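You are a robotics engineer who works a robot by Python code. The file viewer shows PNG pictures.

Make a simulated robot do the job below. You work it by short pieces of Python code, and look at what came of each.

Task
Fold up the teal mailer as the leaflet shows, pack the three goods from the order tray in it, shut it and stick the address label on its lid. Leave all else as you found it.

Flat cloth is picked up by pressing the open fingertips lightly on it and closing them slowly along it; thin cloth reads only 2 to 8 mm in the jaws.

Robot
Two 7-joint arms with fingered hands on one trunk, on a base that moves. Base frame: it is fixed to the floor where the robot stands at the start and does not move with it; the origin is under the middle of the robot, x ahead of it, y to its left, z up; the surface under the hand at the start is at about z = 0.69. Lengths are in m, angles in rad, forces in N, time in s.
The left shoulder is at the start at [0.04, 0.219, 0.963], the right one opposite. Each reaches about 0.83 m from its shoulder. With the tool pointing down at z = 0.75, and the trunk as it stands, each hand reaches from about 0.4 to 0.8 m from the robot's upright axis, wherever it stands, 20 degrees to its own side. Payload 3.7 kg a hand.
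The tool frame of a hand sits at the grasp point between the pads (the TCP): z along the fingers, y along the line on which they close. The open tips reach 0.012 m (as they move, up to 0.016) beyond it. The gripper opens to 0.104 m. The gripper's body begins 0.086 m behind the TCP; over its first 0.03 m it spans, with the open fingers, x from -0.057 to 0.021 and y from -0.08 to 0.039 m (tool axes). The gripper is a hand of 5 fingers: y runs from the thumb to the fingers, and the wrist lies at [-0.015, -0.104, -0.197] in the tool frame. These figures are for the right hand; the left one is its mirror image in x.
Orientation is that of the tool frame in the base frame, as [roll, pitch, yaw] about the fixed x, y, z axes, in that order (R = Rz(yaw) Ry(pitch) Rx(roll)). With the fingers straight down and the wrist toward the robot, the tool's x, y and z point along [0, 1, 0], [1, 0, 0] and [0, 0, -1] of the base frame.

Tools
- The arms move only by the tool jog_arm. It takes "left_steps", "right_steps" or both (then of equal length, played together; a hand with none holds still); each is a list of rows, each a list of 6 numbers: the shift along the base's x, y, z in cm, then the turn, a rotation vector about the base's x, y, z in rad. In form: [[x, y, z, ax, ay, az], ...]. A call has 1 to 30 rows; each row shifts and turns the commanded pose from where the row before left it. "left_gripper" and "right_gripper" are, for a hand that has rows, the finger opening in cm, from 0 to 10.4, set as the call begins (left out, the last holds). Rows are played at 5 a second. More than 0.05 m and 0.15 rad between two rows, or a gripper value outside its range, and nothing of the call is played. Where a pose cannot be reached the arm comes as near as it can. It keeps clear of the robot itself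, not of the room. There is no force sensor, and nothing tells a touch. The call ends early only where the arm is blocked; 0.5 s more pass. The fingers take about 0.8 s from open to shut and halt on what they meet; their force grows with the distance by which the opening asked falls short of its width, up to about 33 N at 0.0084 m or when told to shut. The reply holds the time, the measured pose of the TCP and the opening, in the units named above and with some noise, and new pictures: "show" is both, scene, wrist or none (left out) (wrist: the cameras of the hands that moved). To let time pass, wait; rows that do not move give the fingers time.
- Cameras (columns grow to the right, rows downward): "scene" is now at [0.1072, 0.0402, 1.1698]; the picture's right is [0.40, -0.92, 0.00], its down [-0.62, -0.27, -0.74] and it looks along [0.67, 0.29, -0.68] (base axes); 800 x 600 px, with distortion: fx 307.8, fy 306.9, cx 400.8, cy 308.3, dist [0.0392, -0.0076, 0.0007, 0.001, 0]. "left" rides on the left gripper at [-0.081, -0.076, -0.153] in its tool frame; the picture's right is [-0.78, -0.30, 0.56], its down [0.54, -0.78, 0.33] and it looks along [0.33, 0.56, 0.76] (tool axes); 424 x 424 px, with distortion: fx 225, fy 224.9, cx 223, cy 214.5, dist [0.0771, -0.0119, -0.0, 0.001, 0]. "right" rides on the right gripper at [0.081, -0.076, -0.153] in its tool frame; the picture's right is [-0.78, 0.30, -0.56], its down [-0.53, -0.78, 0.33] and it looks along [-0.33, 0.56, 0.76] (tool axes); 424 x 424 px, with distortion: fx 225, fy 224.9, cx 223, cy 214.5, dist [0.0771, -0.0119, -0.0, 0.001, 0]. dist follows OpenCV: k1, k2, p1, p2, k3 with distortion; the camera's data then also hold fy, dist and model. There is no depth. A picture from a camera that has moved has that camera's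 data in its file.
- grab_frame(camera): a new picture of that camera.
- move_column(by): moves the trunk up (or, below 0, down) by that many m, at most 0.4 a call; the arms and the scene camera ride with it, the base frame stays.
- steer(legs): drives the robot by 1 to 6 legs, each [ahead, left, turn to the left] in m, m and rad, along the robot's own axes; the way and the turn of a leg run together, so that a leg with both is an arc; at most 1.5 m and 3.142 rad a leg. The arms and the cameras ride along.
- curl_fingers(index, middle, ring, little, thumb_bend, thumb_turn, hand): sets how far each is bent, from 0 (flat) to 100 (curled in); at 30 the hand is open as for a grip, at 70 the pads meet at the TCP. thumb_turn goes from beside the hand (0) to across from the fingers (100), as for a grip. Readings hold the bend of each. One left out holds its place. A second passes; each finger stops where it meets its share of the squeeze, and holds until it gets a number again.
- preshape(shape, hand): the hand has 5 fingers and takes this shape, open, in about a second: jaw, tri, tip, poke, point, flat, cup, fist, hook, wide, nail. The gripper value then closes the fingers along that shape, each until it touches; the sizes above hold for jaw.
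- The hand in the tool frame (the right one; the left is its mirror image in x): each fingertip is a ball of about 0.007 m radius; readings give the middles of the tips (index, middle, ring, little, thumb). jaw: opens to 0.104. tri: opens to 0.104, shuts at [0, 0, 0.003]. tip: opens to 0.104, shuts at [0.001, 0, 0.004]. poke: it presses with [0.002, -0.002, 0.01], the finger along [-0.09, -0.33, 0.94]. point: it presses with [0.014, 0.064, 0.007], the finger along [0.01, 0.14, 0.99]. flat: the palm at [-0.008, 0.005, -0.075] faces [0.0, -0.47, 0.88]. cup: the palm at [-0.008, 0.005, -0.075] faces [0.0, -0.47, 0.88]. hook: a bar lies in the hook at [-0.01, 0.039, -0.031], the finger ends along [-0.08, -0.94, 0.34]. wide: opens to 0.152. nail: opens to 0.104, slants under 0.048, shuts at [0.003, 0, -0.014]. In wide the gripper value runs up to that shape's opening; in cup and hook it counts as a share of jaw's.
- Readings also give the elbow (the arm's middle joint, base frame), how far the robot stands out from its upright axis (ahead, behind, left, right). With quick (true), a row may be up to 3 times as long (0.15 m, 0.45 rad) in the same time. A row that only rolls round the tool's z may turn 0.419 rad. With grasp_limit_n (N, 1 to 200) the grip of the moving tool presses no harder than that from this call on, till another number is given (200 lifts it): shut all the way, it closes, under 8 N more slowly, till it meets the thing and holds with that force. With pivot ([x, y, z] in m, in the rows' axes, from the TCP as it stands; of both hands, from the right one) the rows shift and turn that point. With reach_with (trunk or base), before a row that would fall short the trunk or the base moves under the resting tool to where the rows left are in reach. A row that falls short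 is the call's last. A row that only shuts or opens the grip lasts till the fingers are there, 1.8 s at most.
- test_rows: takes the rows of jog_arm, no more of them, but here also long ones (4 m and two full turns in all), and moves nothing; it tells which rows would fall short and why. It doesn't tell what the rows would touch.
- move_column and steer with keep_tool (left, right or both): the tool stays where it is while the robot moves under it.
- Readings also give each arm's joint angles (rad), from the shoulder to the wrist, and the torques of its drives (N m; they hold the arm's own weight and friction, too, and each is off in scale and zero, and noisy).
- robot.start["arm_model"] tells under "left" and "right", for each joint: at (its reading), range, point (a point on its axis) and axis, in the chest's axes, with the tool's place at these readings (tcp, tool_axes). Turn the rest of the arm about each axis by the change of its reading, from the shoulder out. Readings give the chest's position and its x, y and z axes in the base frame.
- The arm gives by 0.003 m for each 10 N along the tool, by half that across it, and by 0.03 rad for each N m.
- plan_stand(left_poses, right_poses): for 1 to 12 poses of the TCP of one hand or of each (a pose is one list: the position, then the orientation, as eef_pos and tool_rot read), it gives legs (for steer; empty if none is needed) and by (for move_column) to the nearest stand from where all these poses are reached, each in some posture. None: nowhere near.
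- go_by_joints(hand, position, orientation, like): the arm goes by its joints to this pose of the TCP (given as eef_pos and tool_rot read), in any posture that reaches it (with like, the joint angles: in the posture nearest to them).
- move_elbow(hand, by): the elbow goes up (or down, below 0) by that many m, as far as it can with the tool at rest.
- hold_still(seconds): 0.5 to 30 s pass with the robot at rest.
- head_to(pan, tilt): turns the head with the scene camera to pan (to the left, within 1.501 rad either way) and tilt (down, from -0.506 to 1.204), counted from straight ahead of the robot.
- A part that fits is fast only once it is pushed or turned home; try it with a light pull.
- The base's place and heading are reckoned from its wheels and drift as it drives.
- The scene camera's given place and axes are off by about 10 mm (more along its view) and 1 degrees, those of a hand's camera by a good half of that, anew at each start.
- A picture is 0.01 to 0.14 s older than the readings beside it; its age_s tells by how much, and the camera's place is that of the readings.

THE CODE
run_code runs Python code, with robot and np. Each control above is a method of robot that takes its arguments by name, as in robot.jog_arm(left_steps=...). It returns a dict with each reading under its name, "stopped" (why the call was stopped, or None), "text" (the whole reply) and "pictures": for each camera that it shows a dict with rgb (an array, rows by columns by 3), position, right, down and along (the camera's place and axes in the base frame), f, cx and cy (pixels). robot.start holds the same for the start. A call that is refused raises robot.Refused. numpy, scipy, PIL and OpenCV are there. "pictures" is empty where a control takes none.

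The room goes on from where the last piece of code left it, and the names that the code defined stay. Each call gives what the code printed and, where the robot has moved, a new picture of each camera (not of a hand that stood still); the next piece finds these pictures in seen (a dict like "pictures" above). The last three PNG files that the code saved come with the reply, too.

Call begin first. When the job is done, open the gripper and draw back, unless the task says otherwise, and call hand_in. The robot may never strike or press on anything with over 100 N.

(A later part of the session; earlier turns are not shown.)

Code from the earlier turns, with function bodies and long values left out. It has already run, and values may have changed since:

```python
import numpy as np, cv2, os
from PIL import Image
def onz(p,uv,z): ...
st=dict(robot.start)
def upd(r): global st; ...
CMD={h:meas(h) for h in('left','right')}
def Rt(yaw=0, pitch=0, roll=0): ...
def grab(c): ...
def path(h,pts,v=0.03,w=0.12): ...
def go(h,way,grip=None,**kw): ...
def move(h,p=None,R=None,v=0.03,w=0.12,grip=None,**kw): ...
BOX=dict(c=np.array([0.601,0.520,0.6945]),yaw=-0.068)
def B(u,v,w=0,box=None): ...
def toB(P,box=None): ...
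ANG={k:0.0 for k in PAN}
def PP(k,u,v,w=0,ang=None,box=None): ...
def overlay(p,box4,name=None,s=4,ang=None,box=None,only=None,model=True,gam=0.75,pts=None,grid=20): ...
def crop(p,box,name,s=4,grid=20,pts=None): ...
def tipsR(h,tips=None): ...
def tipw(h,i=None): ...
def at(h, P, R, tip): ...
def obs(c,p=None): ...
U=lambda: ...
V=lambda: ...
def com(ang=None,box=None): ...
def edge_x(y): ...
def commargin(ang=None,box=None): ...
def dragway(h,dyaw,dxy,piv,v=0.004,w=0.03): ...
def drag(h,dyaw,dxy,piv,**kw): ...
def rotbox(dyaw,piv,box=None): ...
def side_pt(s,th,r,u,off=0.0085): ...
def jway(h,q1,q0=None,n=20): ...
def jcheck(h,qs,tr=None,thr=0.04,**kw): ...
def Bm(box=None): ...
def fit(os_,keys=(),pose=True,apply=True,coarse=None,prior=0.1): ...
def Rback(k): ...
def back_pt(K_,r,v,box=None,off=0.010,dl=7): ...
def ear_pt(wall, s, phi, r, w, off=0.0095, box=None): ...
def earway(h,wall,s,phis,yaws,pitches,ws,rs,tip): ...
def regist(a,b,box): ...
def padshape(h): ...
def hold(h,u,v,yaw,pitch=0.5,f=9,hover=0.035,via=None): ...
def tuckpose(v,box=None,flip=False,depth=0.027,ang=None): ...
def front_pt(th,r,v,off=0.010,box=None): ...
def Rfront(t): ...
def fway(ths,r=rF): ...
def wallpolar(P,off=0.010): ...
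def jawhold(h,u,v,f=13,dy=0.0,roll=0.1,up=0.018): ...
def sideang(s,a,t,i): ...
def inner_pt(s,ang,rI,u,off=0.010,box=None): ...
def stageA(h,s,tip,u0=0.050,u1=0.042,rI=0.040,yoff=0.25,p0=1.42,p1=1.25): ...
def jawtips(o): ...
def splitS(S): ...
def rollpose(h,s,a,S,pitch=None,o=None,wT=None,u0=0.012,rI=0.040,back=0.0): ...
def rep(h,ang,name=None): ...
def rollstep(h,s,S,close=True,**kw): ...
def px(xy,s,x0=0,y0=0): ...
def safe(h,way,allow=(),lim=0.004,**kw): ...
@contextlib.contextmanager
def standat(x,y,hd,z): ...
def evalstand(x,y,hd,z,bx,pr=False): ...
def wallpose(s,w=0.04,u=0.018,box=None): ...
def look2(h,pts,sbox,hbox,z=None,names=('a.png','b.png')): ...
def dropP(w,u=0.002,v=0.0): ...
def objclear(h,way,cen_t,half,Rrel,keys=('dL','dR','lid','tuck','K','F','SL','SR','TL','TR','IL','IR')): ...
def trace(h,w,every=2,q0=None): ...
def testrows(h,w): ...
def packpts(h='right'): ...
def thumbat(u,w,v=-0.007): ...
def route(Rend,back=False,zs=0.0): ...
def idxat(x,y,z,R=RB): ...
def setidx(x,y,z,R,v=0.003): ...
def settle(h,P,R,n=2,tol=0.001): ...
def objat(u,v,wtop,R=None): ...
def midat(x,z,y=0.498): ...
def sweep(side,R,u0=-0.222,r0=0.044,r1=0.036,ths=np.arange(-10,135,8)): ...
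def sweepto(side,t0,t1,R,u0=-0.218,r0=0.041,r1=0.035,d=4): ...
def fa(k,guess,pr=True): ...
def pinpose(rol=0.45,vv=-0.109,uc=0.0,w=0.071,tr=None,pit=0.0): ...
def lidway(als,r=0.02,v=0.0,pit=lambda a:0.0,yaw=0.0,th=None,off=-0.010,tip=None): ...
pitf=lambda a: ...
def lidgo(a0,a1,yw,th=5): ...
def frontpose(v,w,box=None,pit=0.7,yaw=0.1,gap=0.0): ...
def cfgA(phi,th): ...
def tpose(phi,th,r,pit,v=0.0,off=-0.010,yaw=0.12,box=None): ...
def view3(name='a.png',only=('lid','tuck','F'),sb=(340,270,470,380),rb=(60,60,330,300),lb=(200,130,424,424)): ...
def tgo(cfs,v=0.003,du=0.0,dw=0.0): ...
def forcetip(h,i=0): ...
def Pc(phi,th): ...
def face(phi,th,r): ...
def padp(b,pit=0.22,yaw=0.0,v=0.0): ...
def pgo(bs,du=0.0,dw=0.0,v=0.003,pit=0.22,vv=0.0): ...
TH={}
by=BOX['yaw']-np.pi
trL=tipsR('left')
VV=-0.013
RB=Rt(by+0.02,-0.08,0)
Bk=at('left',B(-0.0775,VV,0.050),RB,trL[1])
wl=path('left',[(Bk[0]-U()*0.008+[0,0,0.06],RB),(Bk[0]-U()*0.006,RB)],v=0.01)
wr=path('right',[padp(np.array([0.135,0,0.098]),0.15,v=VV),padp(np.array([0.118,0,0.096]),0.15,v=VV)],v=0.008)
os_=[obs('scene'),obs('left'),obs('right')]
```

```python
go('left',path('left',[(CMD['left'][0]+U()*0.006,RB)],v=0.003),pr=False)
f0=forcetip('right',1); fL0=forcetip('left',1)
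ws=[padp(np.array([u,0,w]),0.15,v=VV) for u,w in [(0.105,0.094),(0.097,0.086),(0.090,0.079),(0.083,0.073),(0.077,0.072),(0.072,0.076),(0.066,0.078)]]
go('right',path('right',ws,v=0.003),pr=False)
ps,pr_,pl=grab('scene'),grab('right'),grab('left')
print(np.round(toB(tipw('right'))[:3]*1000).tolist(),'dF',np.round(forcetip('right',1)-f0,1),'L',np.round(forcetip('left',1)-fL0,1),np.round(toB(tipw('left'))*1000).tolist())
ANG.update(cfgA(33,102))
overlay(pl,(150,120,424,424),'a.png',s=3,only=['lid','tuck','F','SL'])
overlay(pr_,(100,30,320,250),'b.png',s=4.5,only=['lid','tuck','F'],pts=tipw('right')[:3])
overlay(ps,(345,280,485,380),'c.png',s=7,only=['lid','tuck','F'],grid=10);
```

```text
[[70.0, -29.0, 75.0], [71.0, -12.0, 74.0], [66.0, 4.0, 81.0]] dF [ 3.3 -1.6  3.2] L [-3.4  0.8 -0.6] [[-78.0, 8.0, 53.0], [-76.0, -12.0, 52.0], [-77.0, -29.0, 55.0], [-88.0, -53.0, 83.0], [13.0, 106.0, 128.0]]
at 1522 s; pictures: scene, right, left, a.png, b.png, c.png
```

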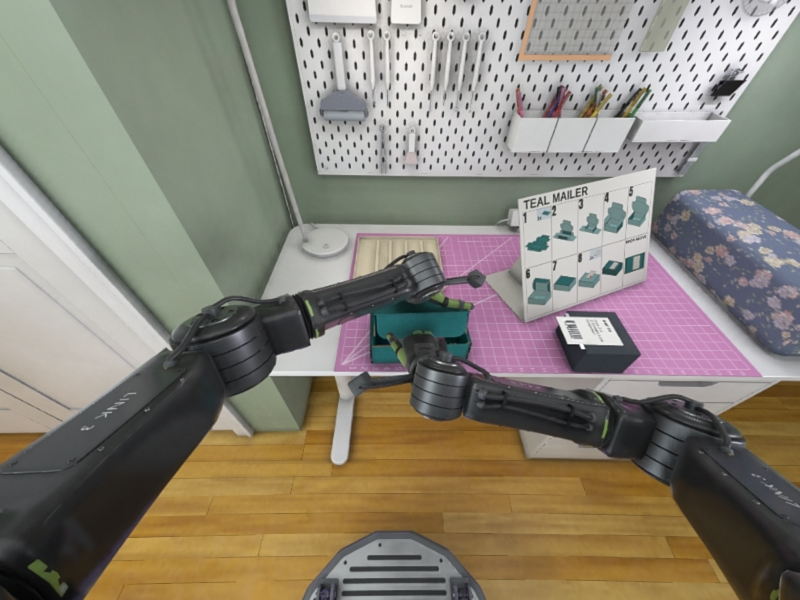

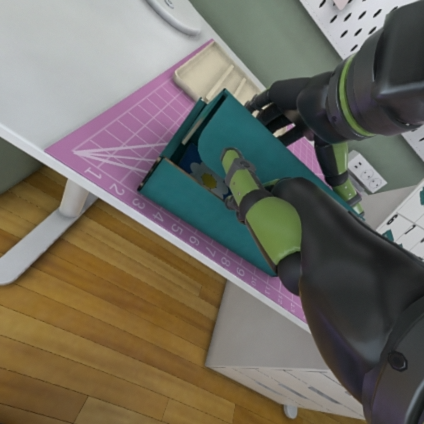

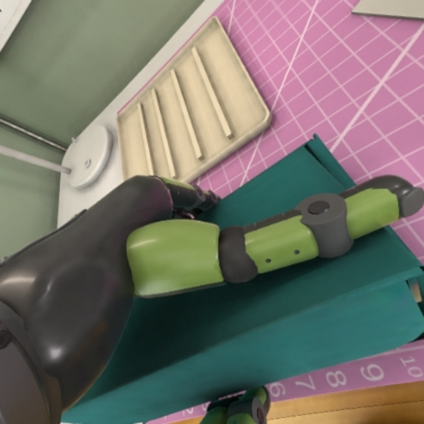

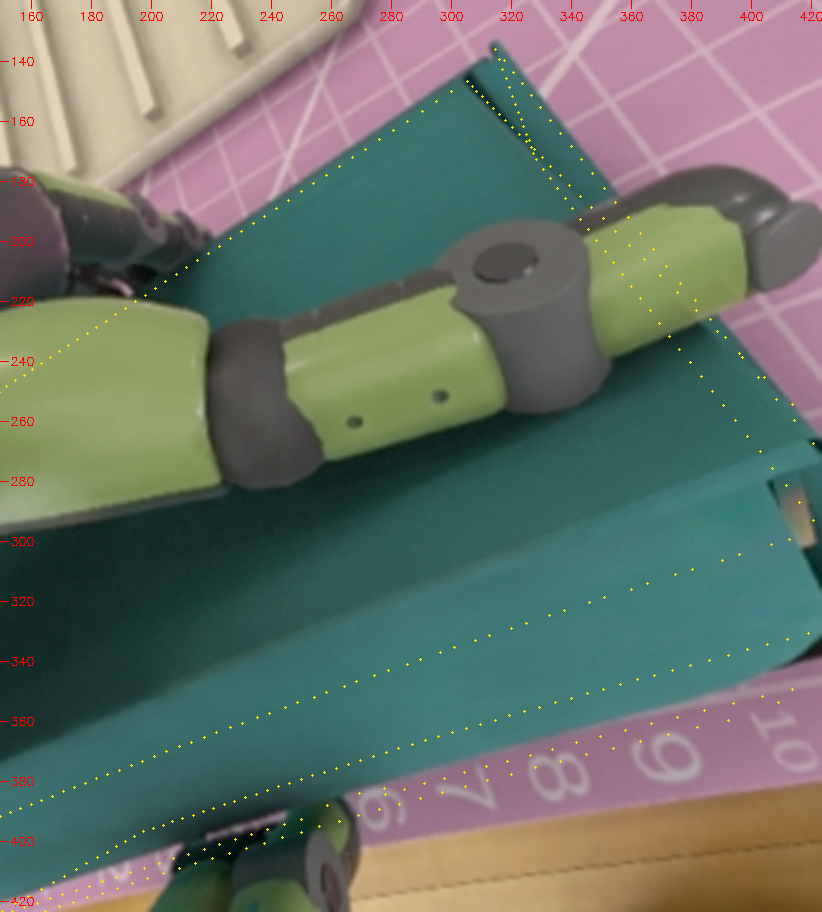

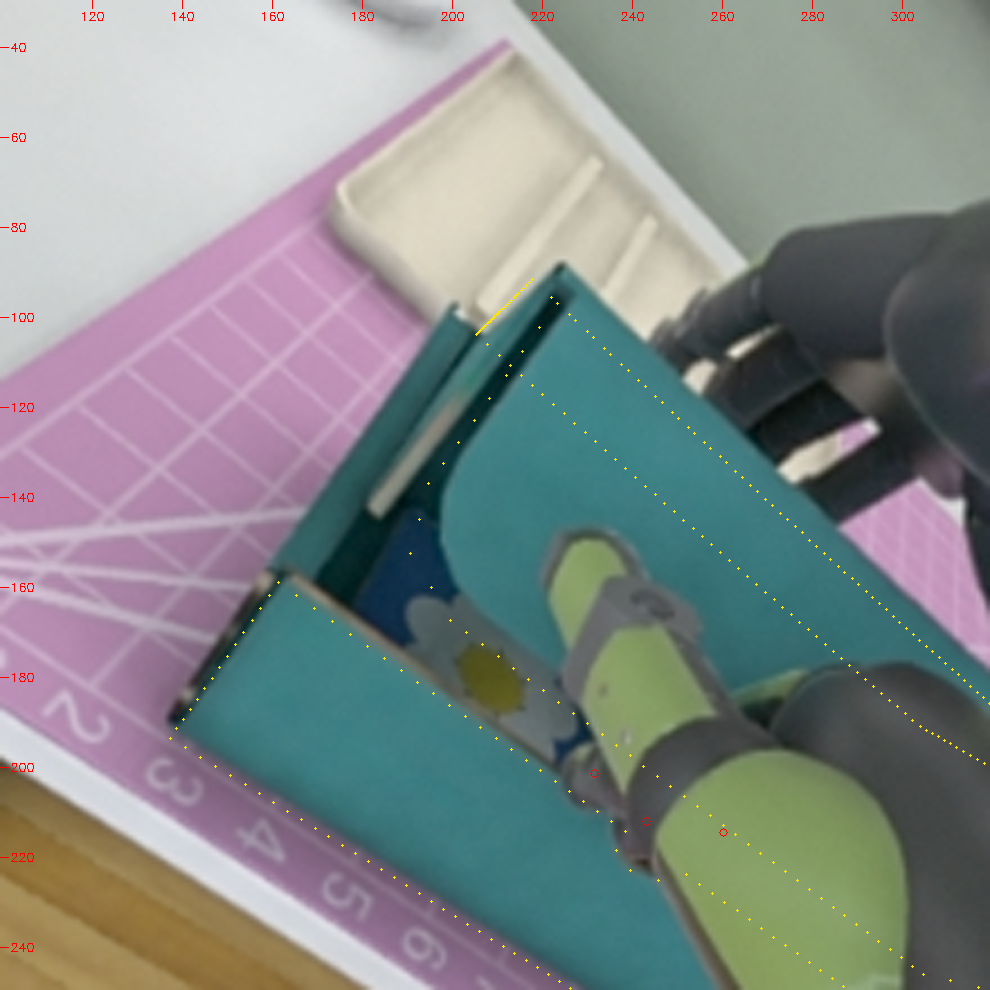

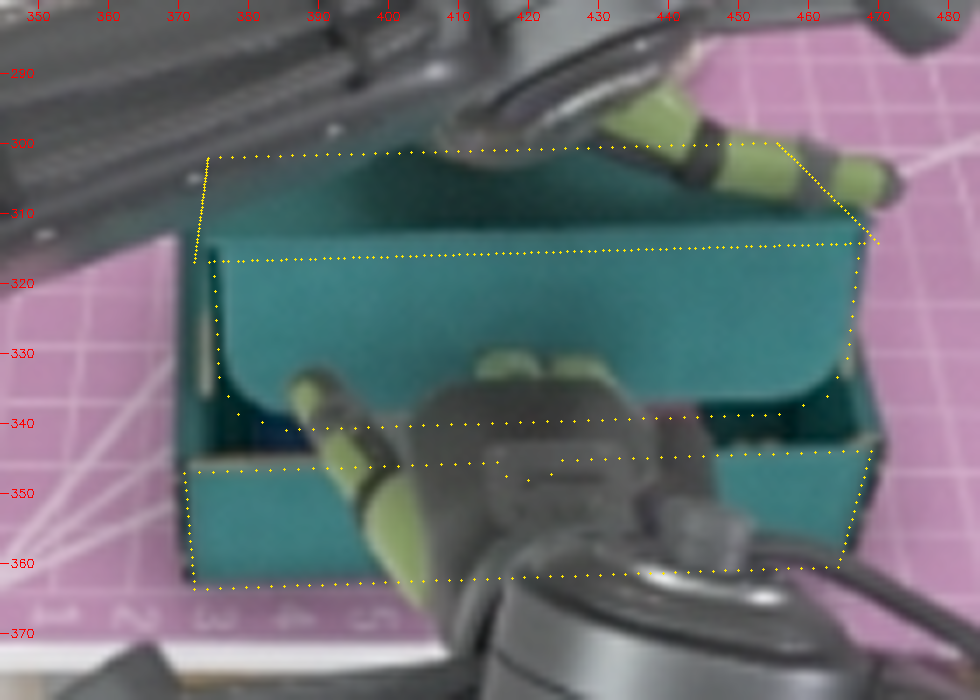

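```python
def rayuw(p,uv):
    a=toB(np.array(onz(p,[uv],0.76)).reshape(3)); b=toB(np.array(onz(p,[uv],0.80)).reshape(3))
    return a[[0,2]],(b-a)[[0,2]]
def uw(*ob):
    A=[];y=[]
    for p,uv in ob:
        a,d=rayuw(p,uv); n=np.array([-d[1],d[0]]); n/=np.linalg.norm(n); A.append(n); y.append(n@a)
    x=np.linalg.lstsq(np.array(A),np.array(y),rcond=None)[0]; return np.round(x*1000,1),np.round((np.array(A)@x-np.array(y))*1000,1)
ps,pr_,pl=grab('scene'),grab('right'),grab('left')
crop(pl,(224,250,424,424),'a.png',s=5,grid=10)
crop(pr_,(140,120,260,230),'b.png',s=8,grid=10)
crop(ps,(425,300,480,370),'c.png',s=13,grid=5)
print(toB(np.array(pl['position'])),toB(np.array(pr_['position'])))
```

```text
[0.0399 0.0835 0.2195] [ 0.2275 -0.1049  0.2154]
at 1522 s; pictures: a.png, b.png, c.png
```

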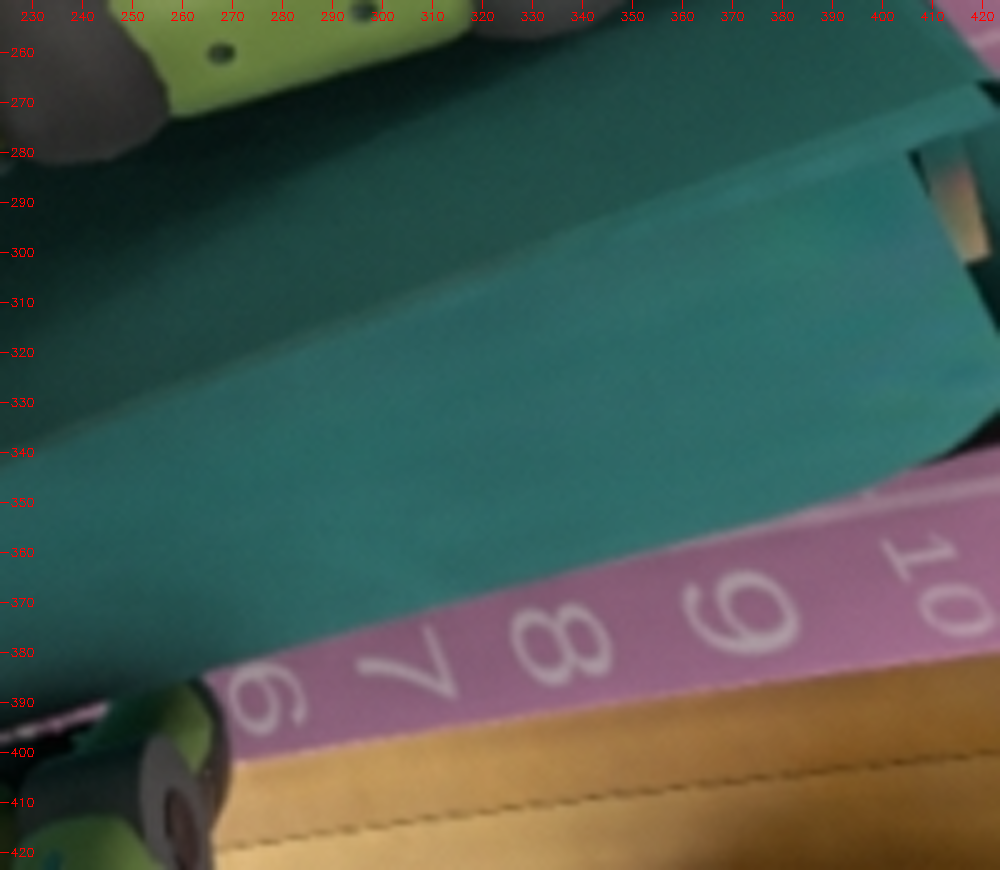

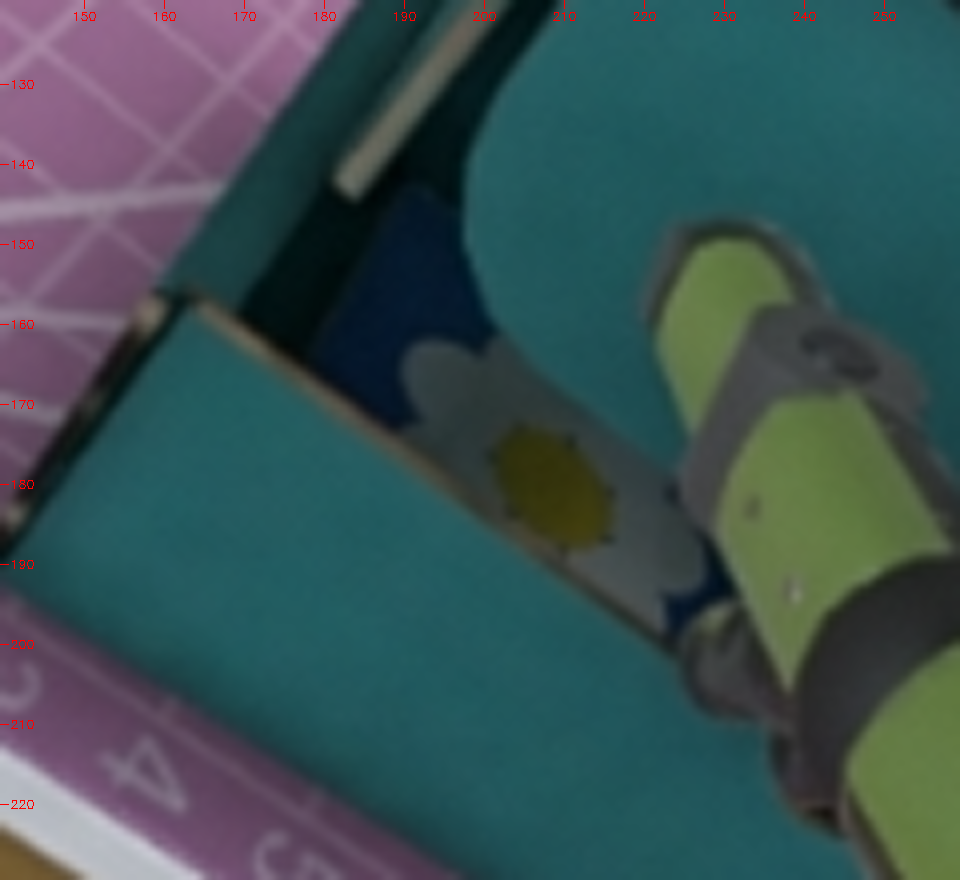

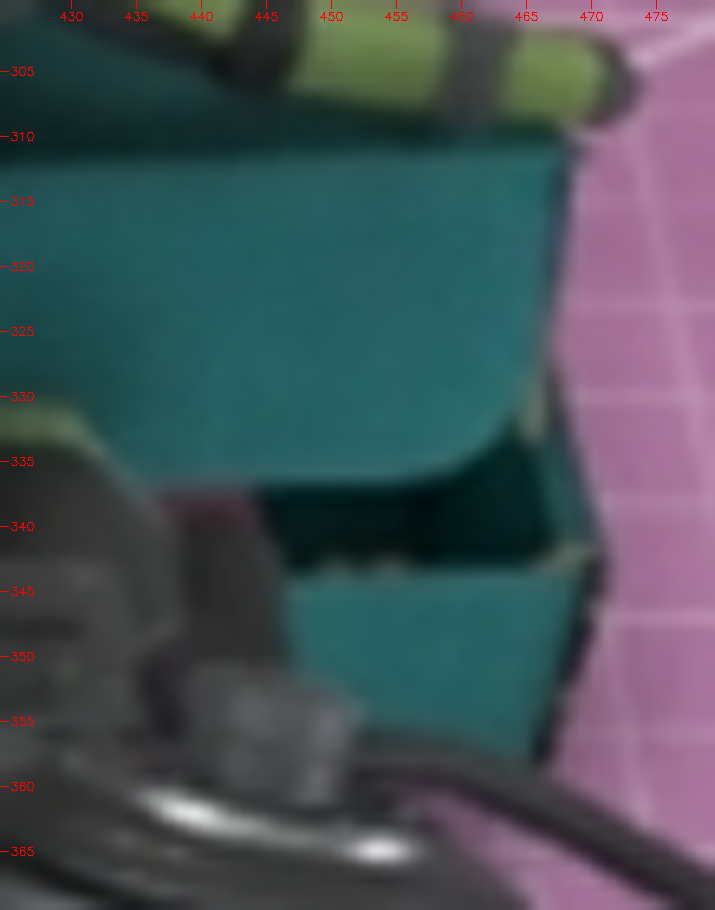

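```python
print('edge',uw((pl,(340,363)),(pr_,(218,174)),(ps,(448,336.7))), uw((pl,(340,363)),(ps,(448,336.7))))
print('Ftop outer',uw((pr_,(190,177)),(ps,(452,343.8))), 'left cam limit',uw((pl,(416,340)),(ps,(455,343.7))))
print('crease',uw((pl,(340,296)),(ps,(448,311.5))))
print('hinge',uw((pl,(270,164.5)),(ps,(455,299))))
for uv in ((416,340),):
    a,d=rayuw(pl,uv); print(a+d*(0.065-a[1])/d[1])
a,d=rayuw(pl,(270,164.5)); print('hinge@w',a+d*(0.066-a[1])/d[1])
for p_,uv in ((pr_,(190,177)),(pr_,(190,174.5)),(ps,(452,343.8))):
    a,d=rayuw(p_,uv); print(a+d*(0.0645-a[1])/d[1])
print(np.round(toB(tipw('right'))[:3]*1000).tolist())
```

```text
edge (array([60.5, 84.3]), array([-0.1, -0.3,  0.4])) (array([60.5, 83.6]), array([ 0., -0.]))
Ftop outer (array([66.1, 65.4]), array([-0.,  0.])) left cam limit (array([62.7, 60.7]), array([0., 0.]))
crease (array([ 37.2, 137.3]), array([0., 0.]))
hinge (array([-72.9,  58.9]), array([0., 0.]))
[0.0621 0.065 ]
hinge@w [-0.0679  0.066 ]
[0.0651 0.0645]
[0.0622 0.0645]
[0.0654 0.0645]
[[70.0, -29.0, 75.0], [71.0, -12.0, 74.0], [66.0, 4.0, 81.0]]
at 1522 s; pictures: none, as the robot has not moved
```

```python
go('right',path('right',[padp(np.array([0.0612,0,0.0775]),0.24,v=VV)],v=0.002,w=0.03),pr=False)
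ims=[]
def snap():
    pr_=grab('right'); ps=grab('scene')
    a=crop(pr_,(125,110,265,230),'/tmp/x.png',s=3.2,grid=20); b=crop(ps,(425,305,480,365),'/tmp/y.png',s=6.4,grid=10)
    ims.append(np.vstack([a,np.pad(b,((0,0),(0,a.shape[1]-b.shape[1]),(0,0)))]))
    print(np.round(toB(tipw('right'))[:3][:,[0,2]]*1000).tolist(),'dF',np.round(forcetip('right',1)-f0,1),'L',np.round(forcetip('left',1)-fL0,1),np.round(toB(tipw('left',4))*1000).tolist(),st['left_bend'])
snap()
for t in (21,26):
    upd(robot.curl_fingers(thumb_turn=t,hand='left')); snap()
Image.fromarray(np.hstack(ims)).save('a.png')
```

```text
[[61.0, 76.0], [65.0, 74.0], [62.0, 77.0]] dF [ 4.2 -0.7 -1. ] L [-3.   0.7  0.8] [6.0, 107.0, 126.0] [29.0, 30.0, 30.0, 11.0, 35.0, 15.0]
[[63.0, 74.0], [69.0, 68.0], [65.0, 75.0]] dF [ 3.2 -2.3  3.1] L [-1.5  1.9 -4.5] [12.0, 102.0, 119.0] [31.0, 31.0, 31.0, 11.0, 35.0, 21.0]
[[63.0, 73.0], [68.0, 70.0], [65.0, 75.0]] dF [ 2.1 -2.5  3.4] L [-2.4  2.3 -3.4] [13.0, 101.0, 117.0] [31.0, 30.0, 30.0, 11.0, 34.0, 23.0]
at 1526 s; pictures: scene, right, left, a.png
```

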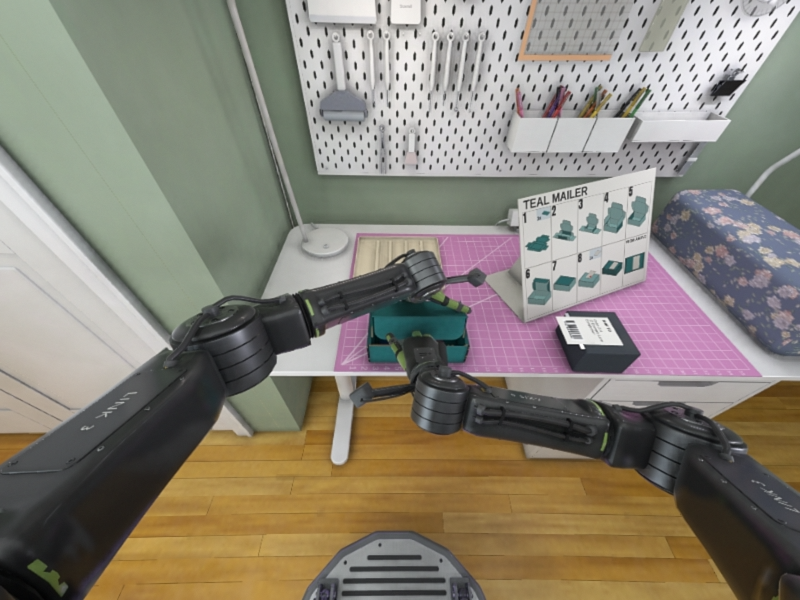

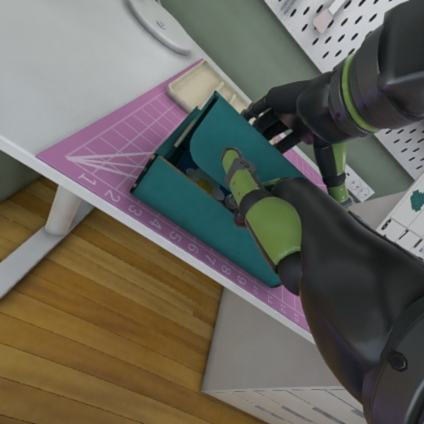

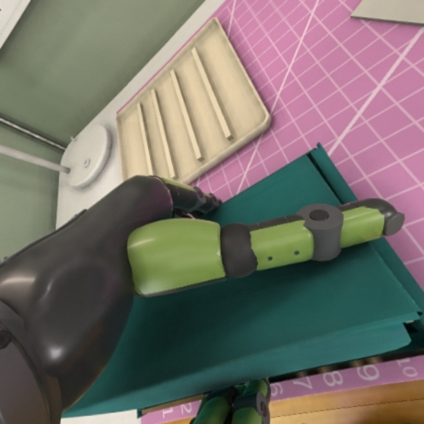

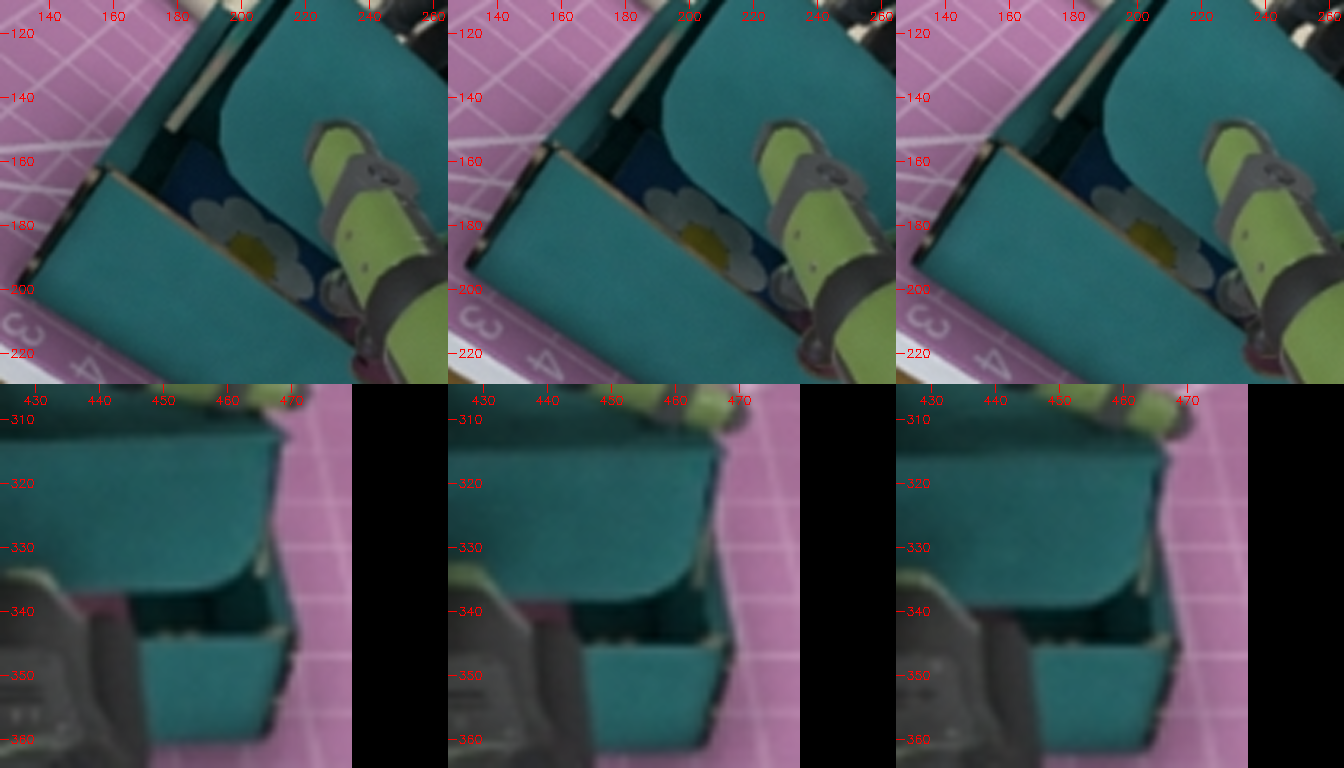

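```python
ps,pr_,pl=grab('scene'),grab('right'),grab('left')
crop(pl,(124,270,424,424),'a.png',s=3.5,grid=10)
crop(pr_,(130,120,270,240),'b.png',s=7,grid=10)
crop(ps,(360,295,480,370),'c.png',s=8.5,grid=5);
```

```text
at 1526 s; pictures: a.png, b.png, c.png
```

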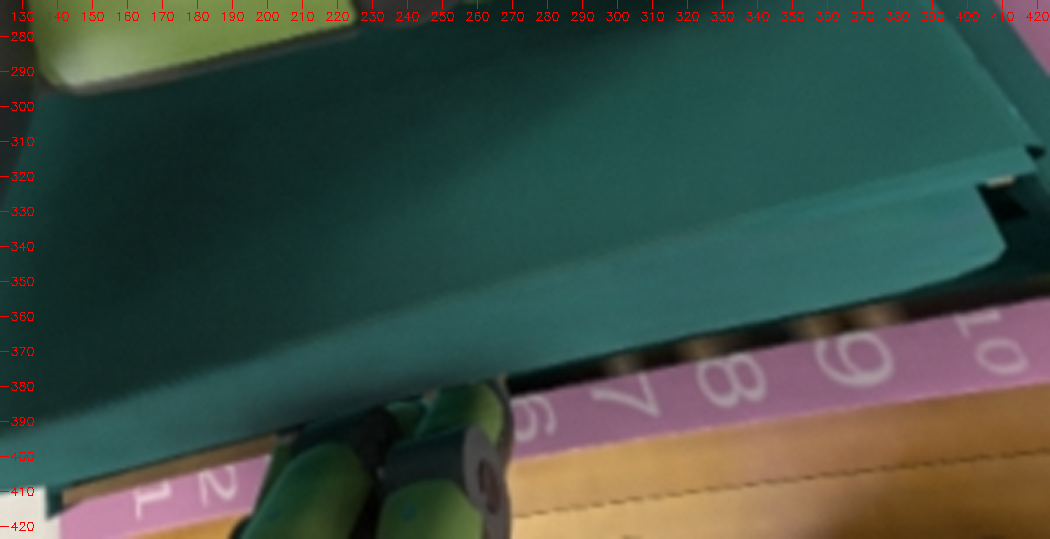

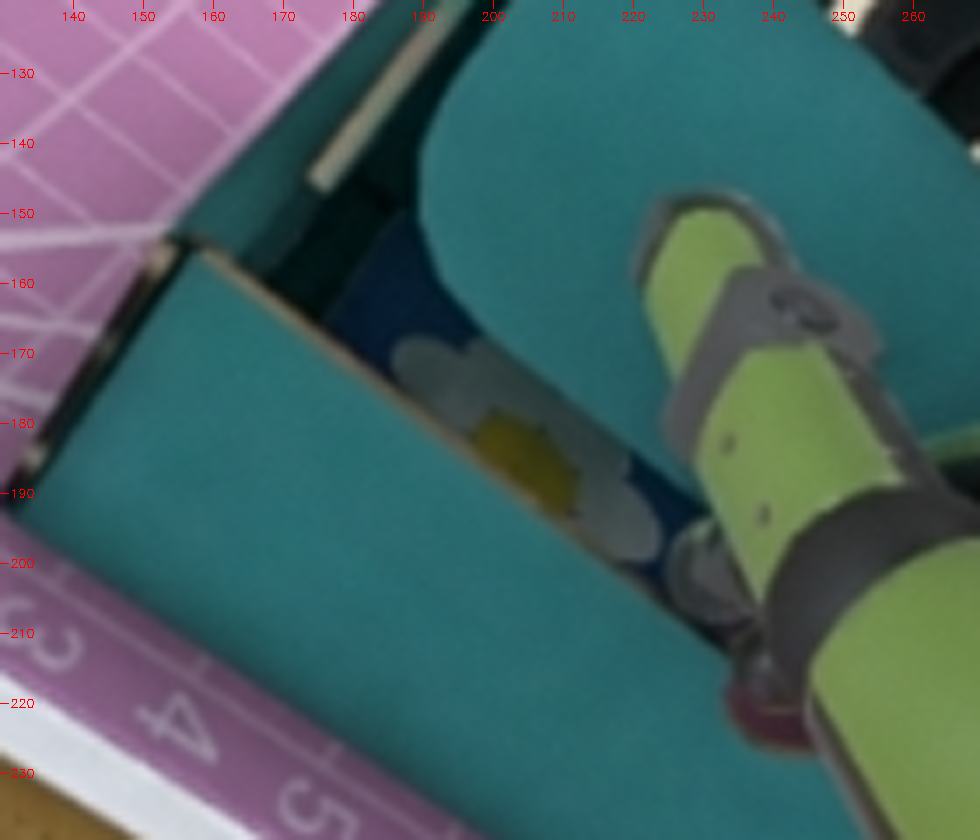

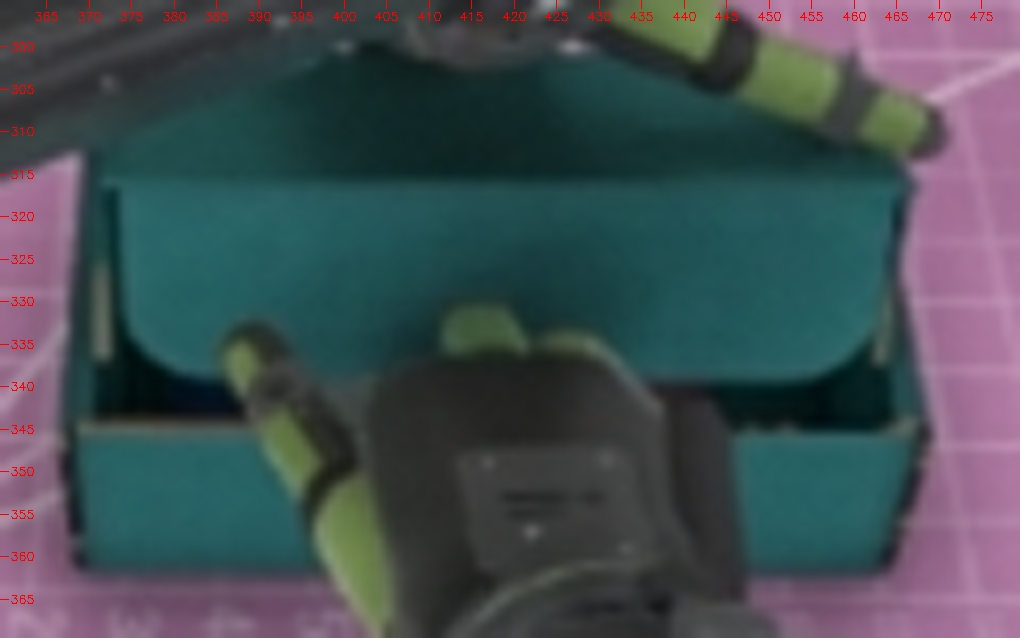

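```python
ims=[]
go('right',path('right',[padp(np.array([0.0607,0,0.079]),0.11,v=VV)],v=0.002,w=0.03),pr=False); snap()
for t in (31,36):
    upd(robot.curl_fingers(thumb_turn=t,hand='left')); snap()
Image.fromarray(np.hstack(ims)).save('a.png')
crop(grab('left'),(124,270,424,424),'b.png',s=3.5,grid=10);
```

```text
[[62.0, 79.0], [67.0, 75.0], [64.0, 80.0]] dF [-0.1 -1.7  3.6] L [-3.3  1.1 -2.6] [16.0, 98.0, 109.0] [31.0, 30.0, 30.0, 11.0, 33.0, 26.0]
[[64.0, 77.0], [68.0, 75.0], [64.0, 82.0]] dF [ 3.1 -1.8  2.9] L [-4.   1.7 -2.4] [21.0, 89.0, 98.0] [32.0, 30.0, 30.0, 12.0, 33.0, 36.0]
[[65.0, 79.0], [71.0, 74.0], [67.0, 78.0]] dF [ 1.  -2.3  3.9] L [-3.   0.6 -2.2] [18.0, 89.0, 96.0] [33.0, 30.0, 30.0, 11.0, 33.0, 36.0]
at 1531 s; pictures: scene, right, left, a.png, b.png
```

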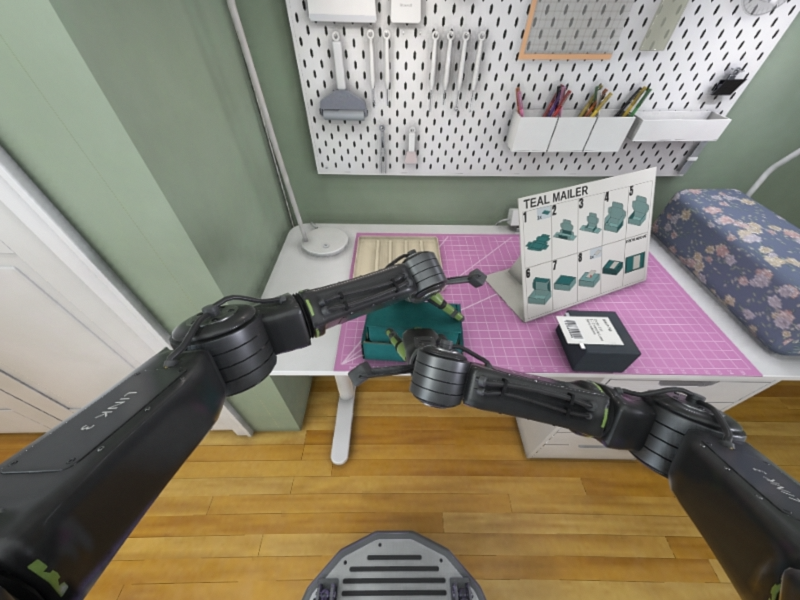

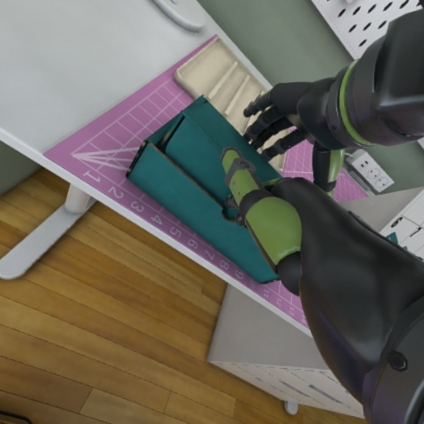

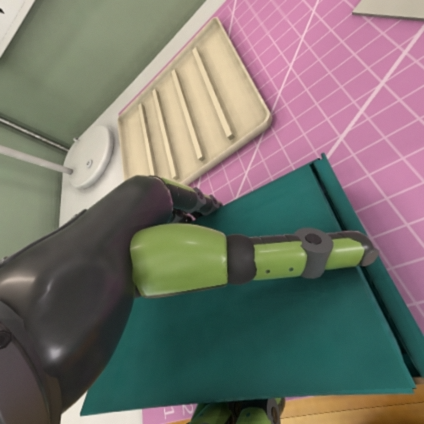

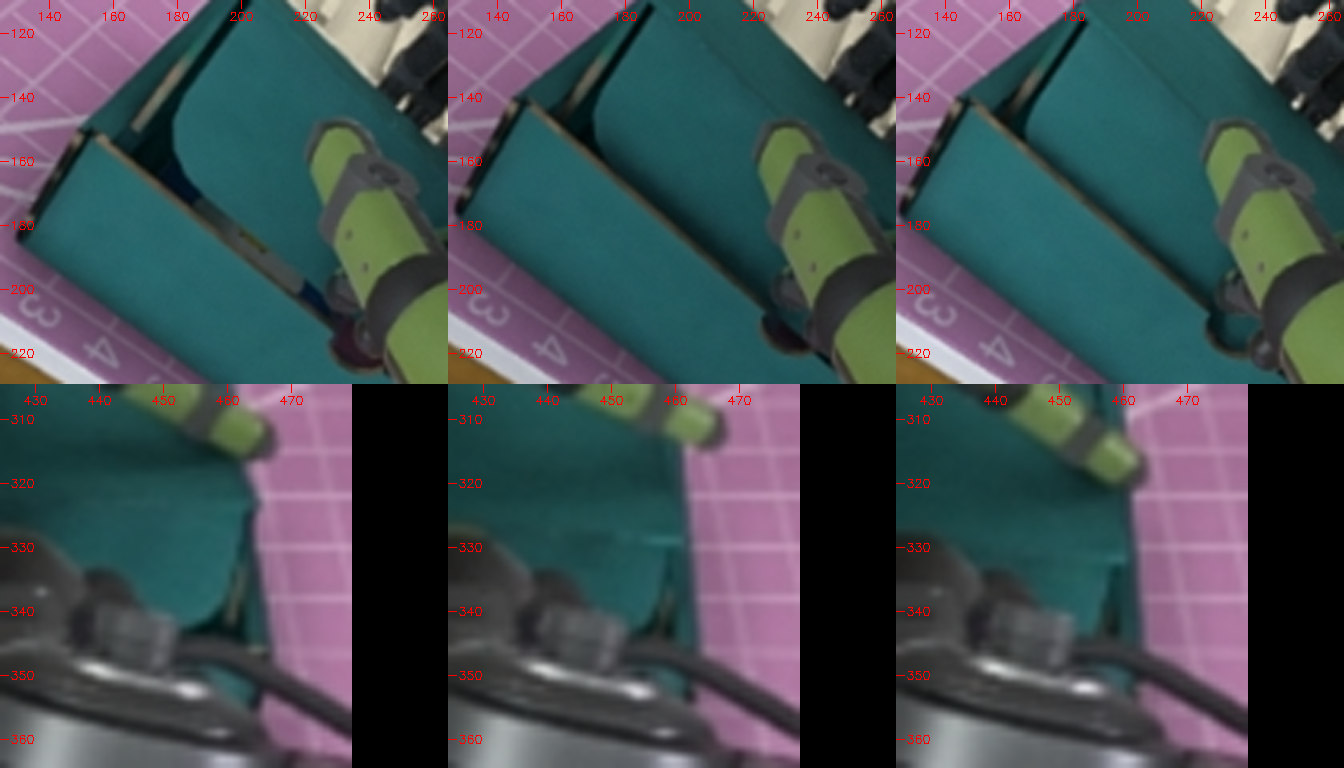

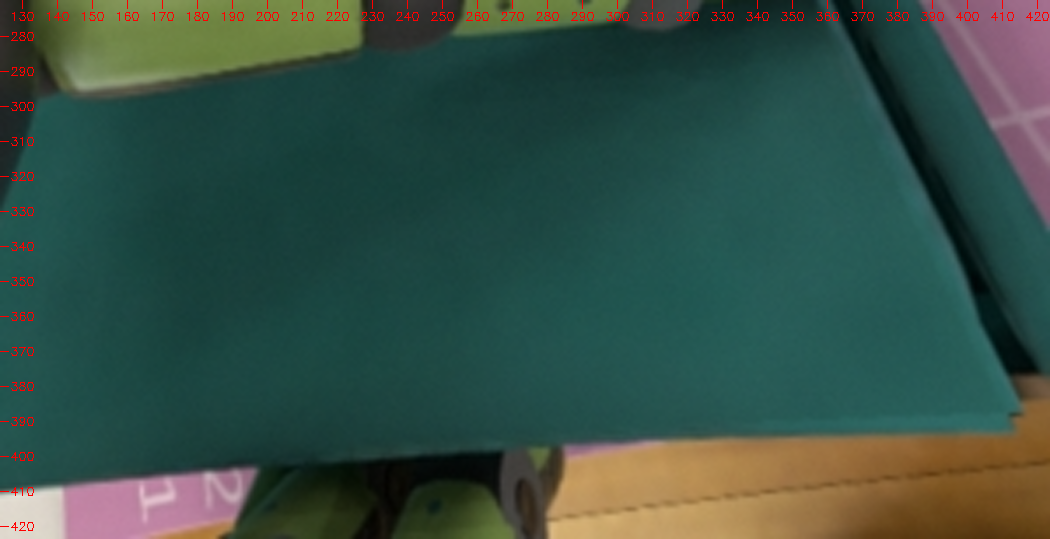

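```python
go('right',path('right',[padp(np.array([0.078,0,0.082]),0.13,v=VV),padp(np.array([0.13,0,0.09]),0.3,v=0.02)],v=0.005,w=0.05),pr=False)
move('left',CMD['left'][0]-U()*0.008+[0,0,0.012],v=0.004,pr=False)
move('left',CMD['left'][0]-U()*0.004+[0,0,0.07],v=0.012,pr=False)
BOX.update(rotbox(-0.15,B(0,0))); BOX['c']=BOX['c']+[0,0.008,0]
ANG.update(cfgA(17,103)); ANG['F']=87
os_=[obs('scene'),obs('left'),obs('right')]
fit(os_,[],coarse=True); fit(os_,['lid'])
overlay(os_[0]['p'],(345,280,485,380),'b.png',s=7,only=['lid','F'],grid=10)
overlay(os_[2]['p'],(80,60,340,280),'c.png',s=4,only=['lid','F']);
```

```text
fit 5275->4523 c [0.6085 0.4732 0.695 ] yaw 2.945 {}
fit 4496->4451 c [0.6087 0.4734 0.695 ] yaw 2.944 {'lid': 72.0}
at 1538 s; pictures: scene, right, left, b.png, c.png
```

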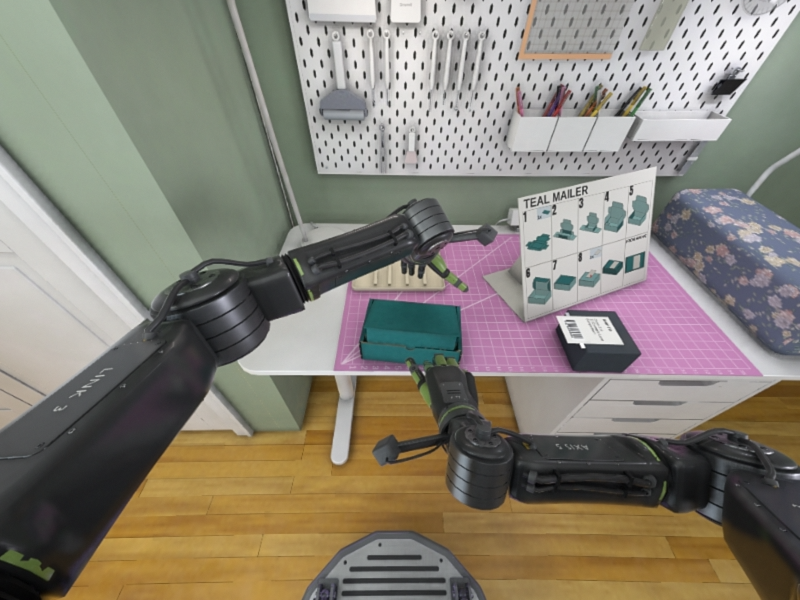

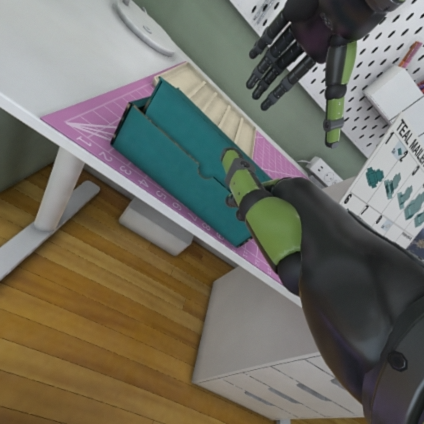

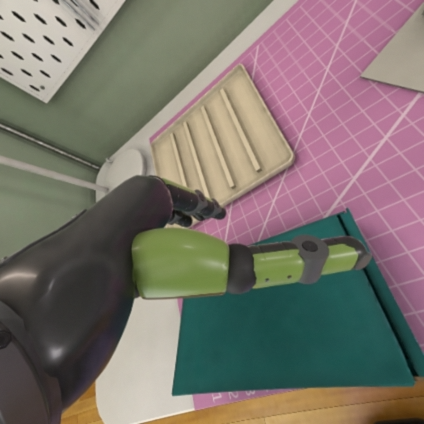

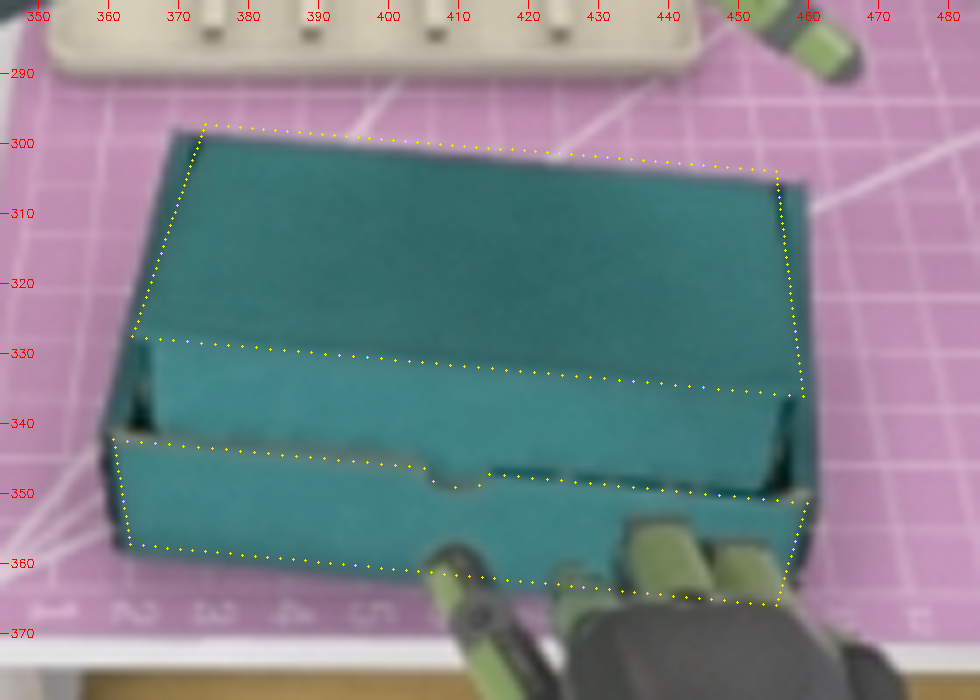

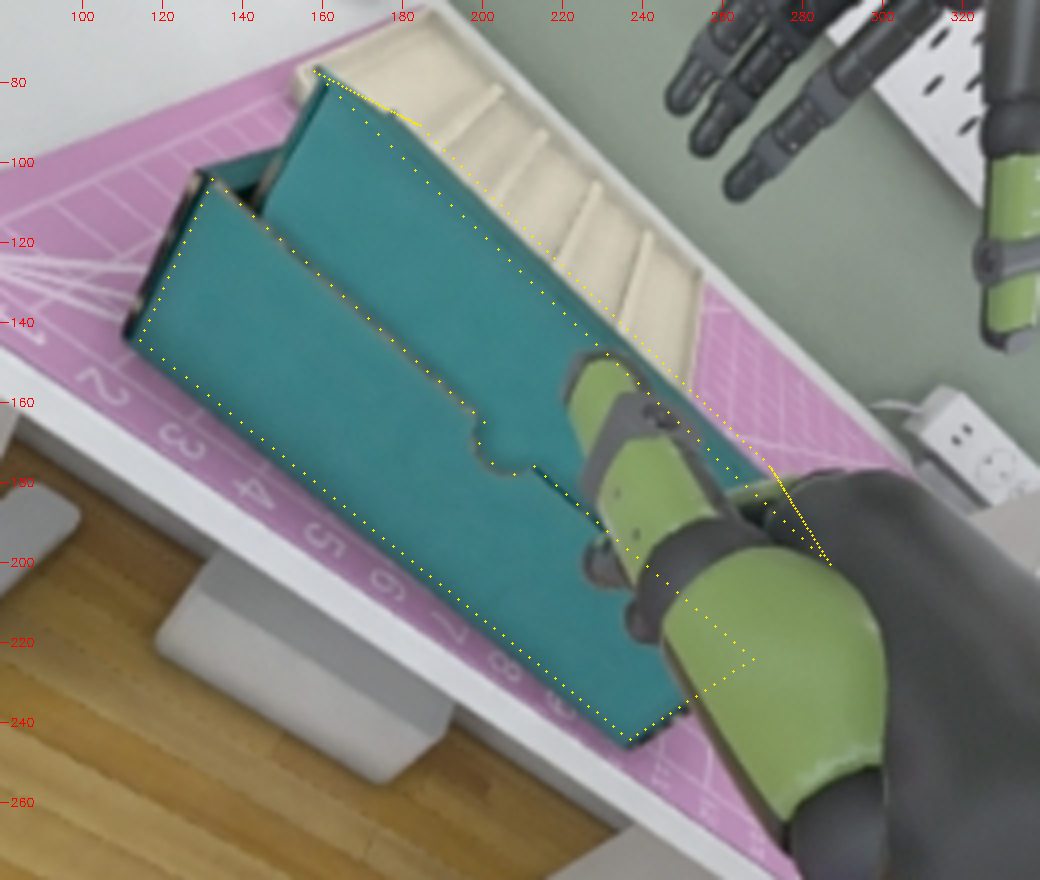

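```python
wl=path('left',[(np.array([0.62,0.62,0.87]),Rt(-0.5,0.05)),(np.array([0.56,0.70,0.84]),Rt(-1.0,0.3))],v=0.015,w=0.08)
go('left',safe('left',wl,thr=0.02))
upd(robot.curl_fingers(index=30,middle=30,ring=30,little=45,hand='right'))
trR=tipsR('right'); TIPM=np.array([-0.0105,0.059,0.003])
def lidpt(phi,s=0.108,v=0.0): return toB(PP('lid',-0.131-s,v,-0.009,cfgA(phi,100)))
ws=[padp(np.array([0.125,0,0.135]),0.3,yaw=0.1),padp(lidpt(18)+[0.005,0,0.018],0.25,yaw=0.1),padp(lidpt(18),0.25,yaw=0.1)]
wr=path('right',ws,v=0.008,w=0.06)
go('right',safe('right',wr,thr=0.015,lim=0.001))
f0=forcetip('right',1)
for phi in (15,12,9,6,4,2,1,0):
    go('right',path('right',[padp(lidpt(phi),0.25,yaw=0.1)],v=0.003),pr=False)
    df=forcetip('right',1)-f0
    print(phi,np.round(lidpt(phi)[[0,2]]*1000,1),np.round(toB(tipw('right'))[:3][:,[0,2]]*1000).tolist(),np.round(df,1))
    if df[2]<-14: break
ANG.update(cfgA(0,90))
pl=grab('left'); overlay(pl,(150,60,424,380),'a.png',s=3,only=['lid','F','SR'])
overlay(grab('right'),(60,80,340,300),'b.png',s=3.5,only=['lid','F']);
```

```text
left n 18 margin 0.49 ikerr 0.0000 {}
left t 1542.8 pos [0.561  0.6965 0.8399] err mm [ 1.  -3.5 -0.1] rot err [ 0.001 -0.001 -0.002] open 0.1078 q [1.045, 1.084, -1.253, 1.833, 1.59, -0.565, -0.358]
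right n 24 margin 0.19 ikerr 0.0000 {'midT~lid': (3, 23), 'idxT~lid': (3, 23), 'litT~lid': (8, 23), 'litT~tuck': (8, 23), 'ringT~lid': (8, 23), 'idxT~tuck': (14, 23)}
right t 1549.5 pos [0.516  0.4959 0.788 ] err mm [-1.8 -0.4 -1. ] rot err [-0.006  0.001  0.001] open 0.0466 q [0.845, 0.394, -1.311, 1.969, 0.047, -1.58, 1.332]
15 [ 37.  100.4] [[41.0, 99.0], [39.0, 98.0], [38.0, 102.0]] [-1.6 -1.1  0.4]
12 [38.8 95. ] [[42.0, 94.0], [38.0, 92.0], [38.0, 96.0]] [ 0.3 -0.9 -0.6]
9 [40.3 89.5] [[43.0, 89.0], [41.0, 89.0], [41.0, 91.0]] [-1.   0.1 -1.7]
6 [41.5 84. ] [[52.0, 80.0], [45.0, 83.0], [42.0, 86.0]] [-2.1 -0.4 -0.5]
4 [42.1 80.3] [[46.0, 81.0], [43.0, 79.0], [42.0, 82.0]] [-0.3 -0.1 -1.4]
2 [42.6 76.5] [[46.0, 75.0], [45.0, 75.0], [43.0, 78.0]] [-2.  -1.1 -0.7]
1 [42.9 74.6] [[47.0, 73.0], [44.0, 72.0], [44.0, 76.0]] [-0.  -0.5 -1. ]
0 [43.  72.8] [[49.0, 73.0], [46.0, 74.0], [46.0, 77.0]] [-0.2 -2.  -0.4]
at 1556 s; pictures: scene, right, left, a.png, b.png
```

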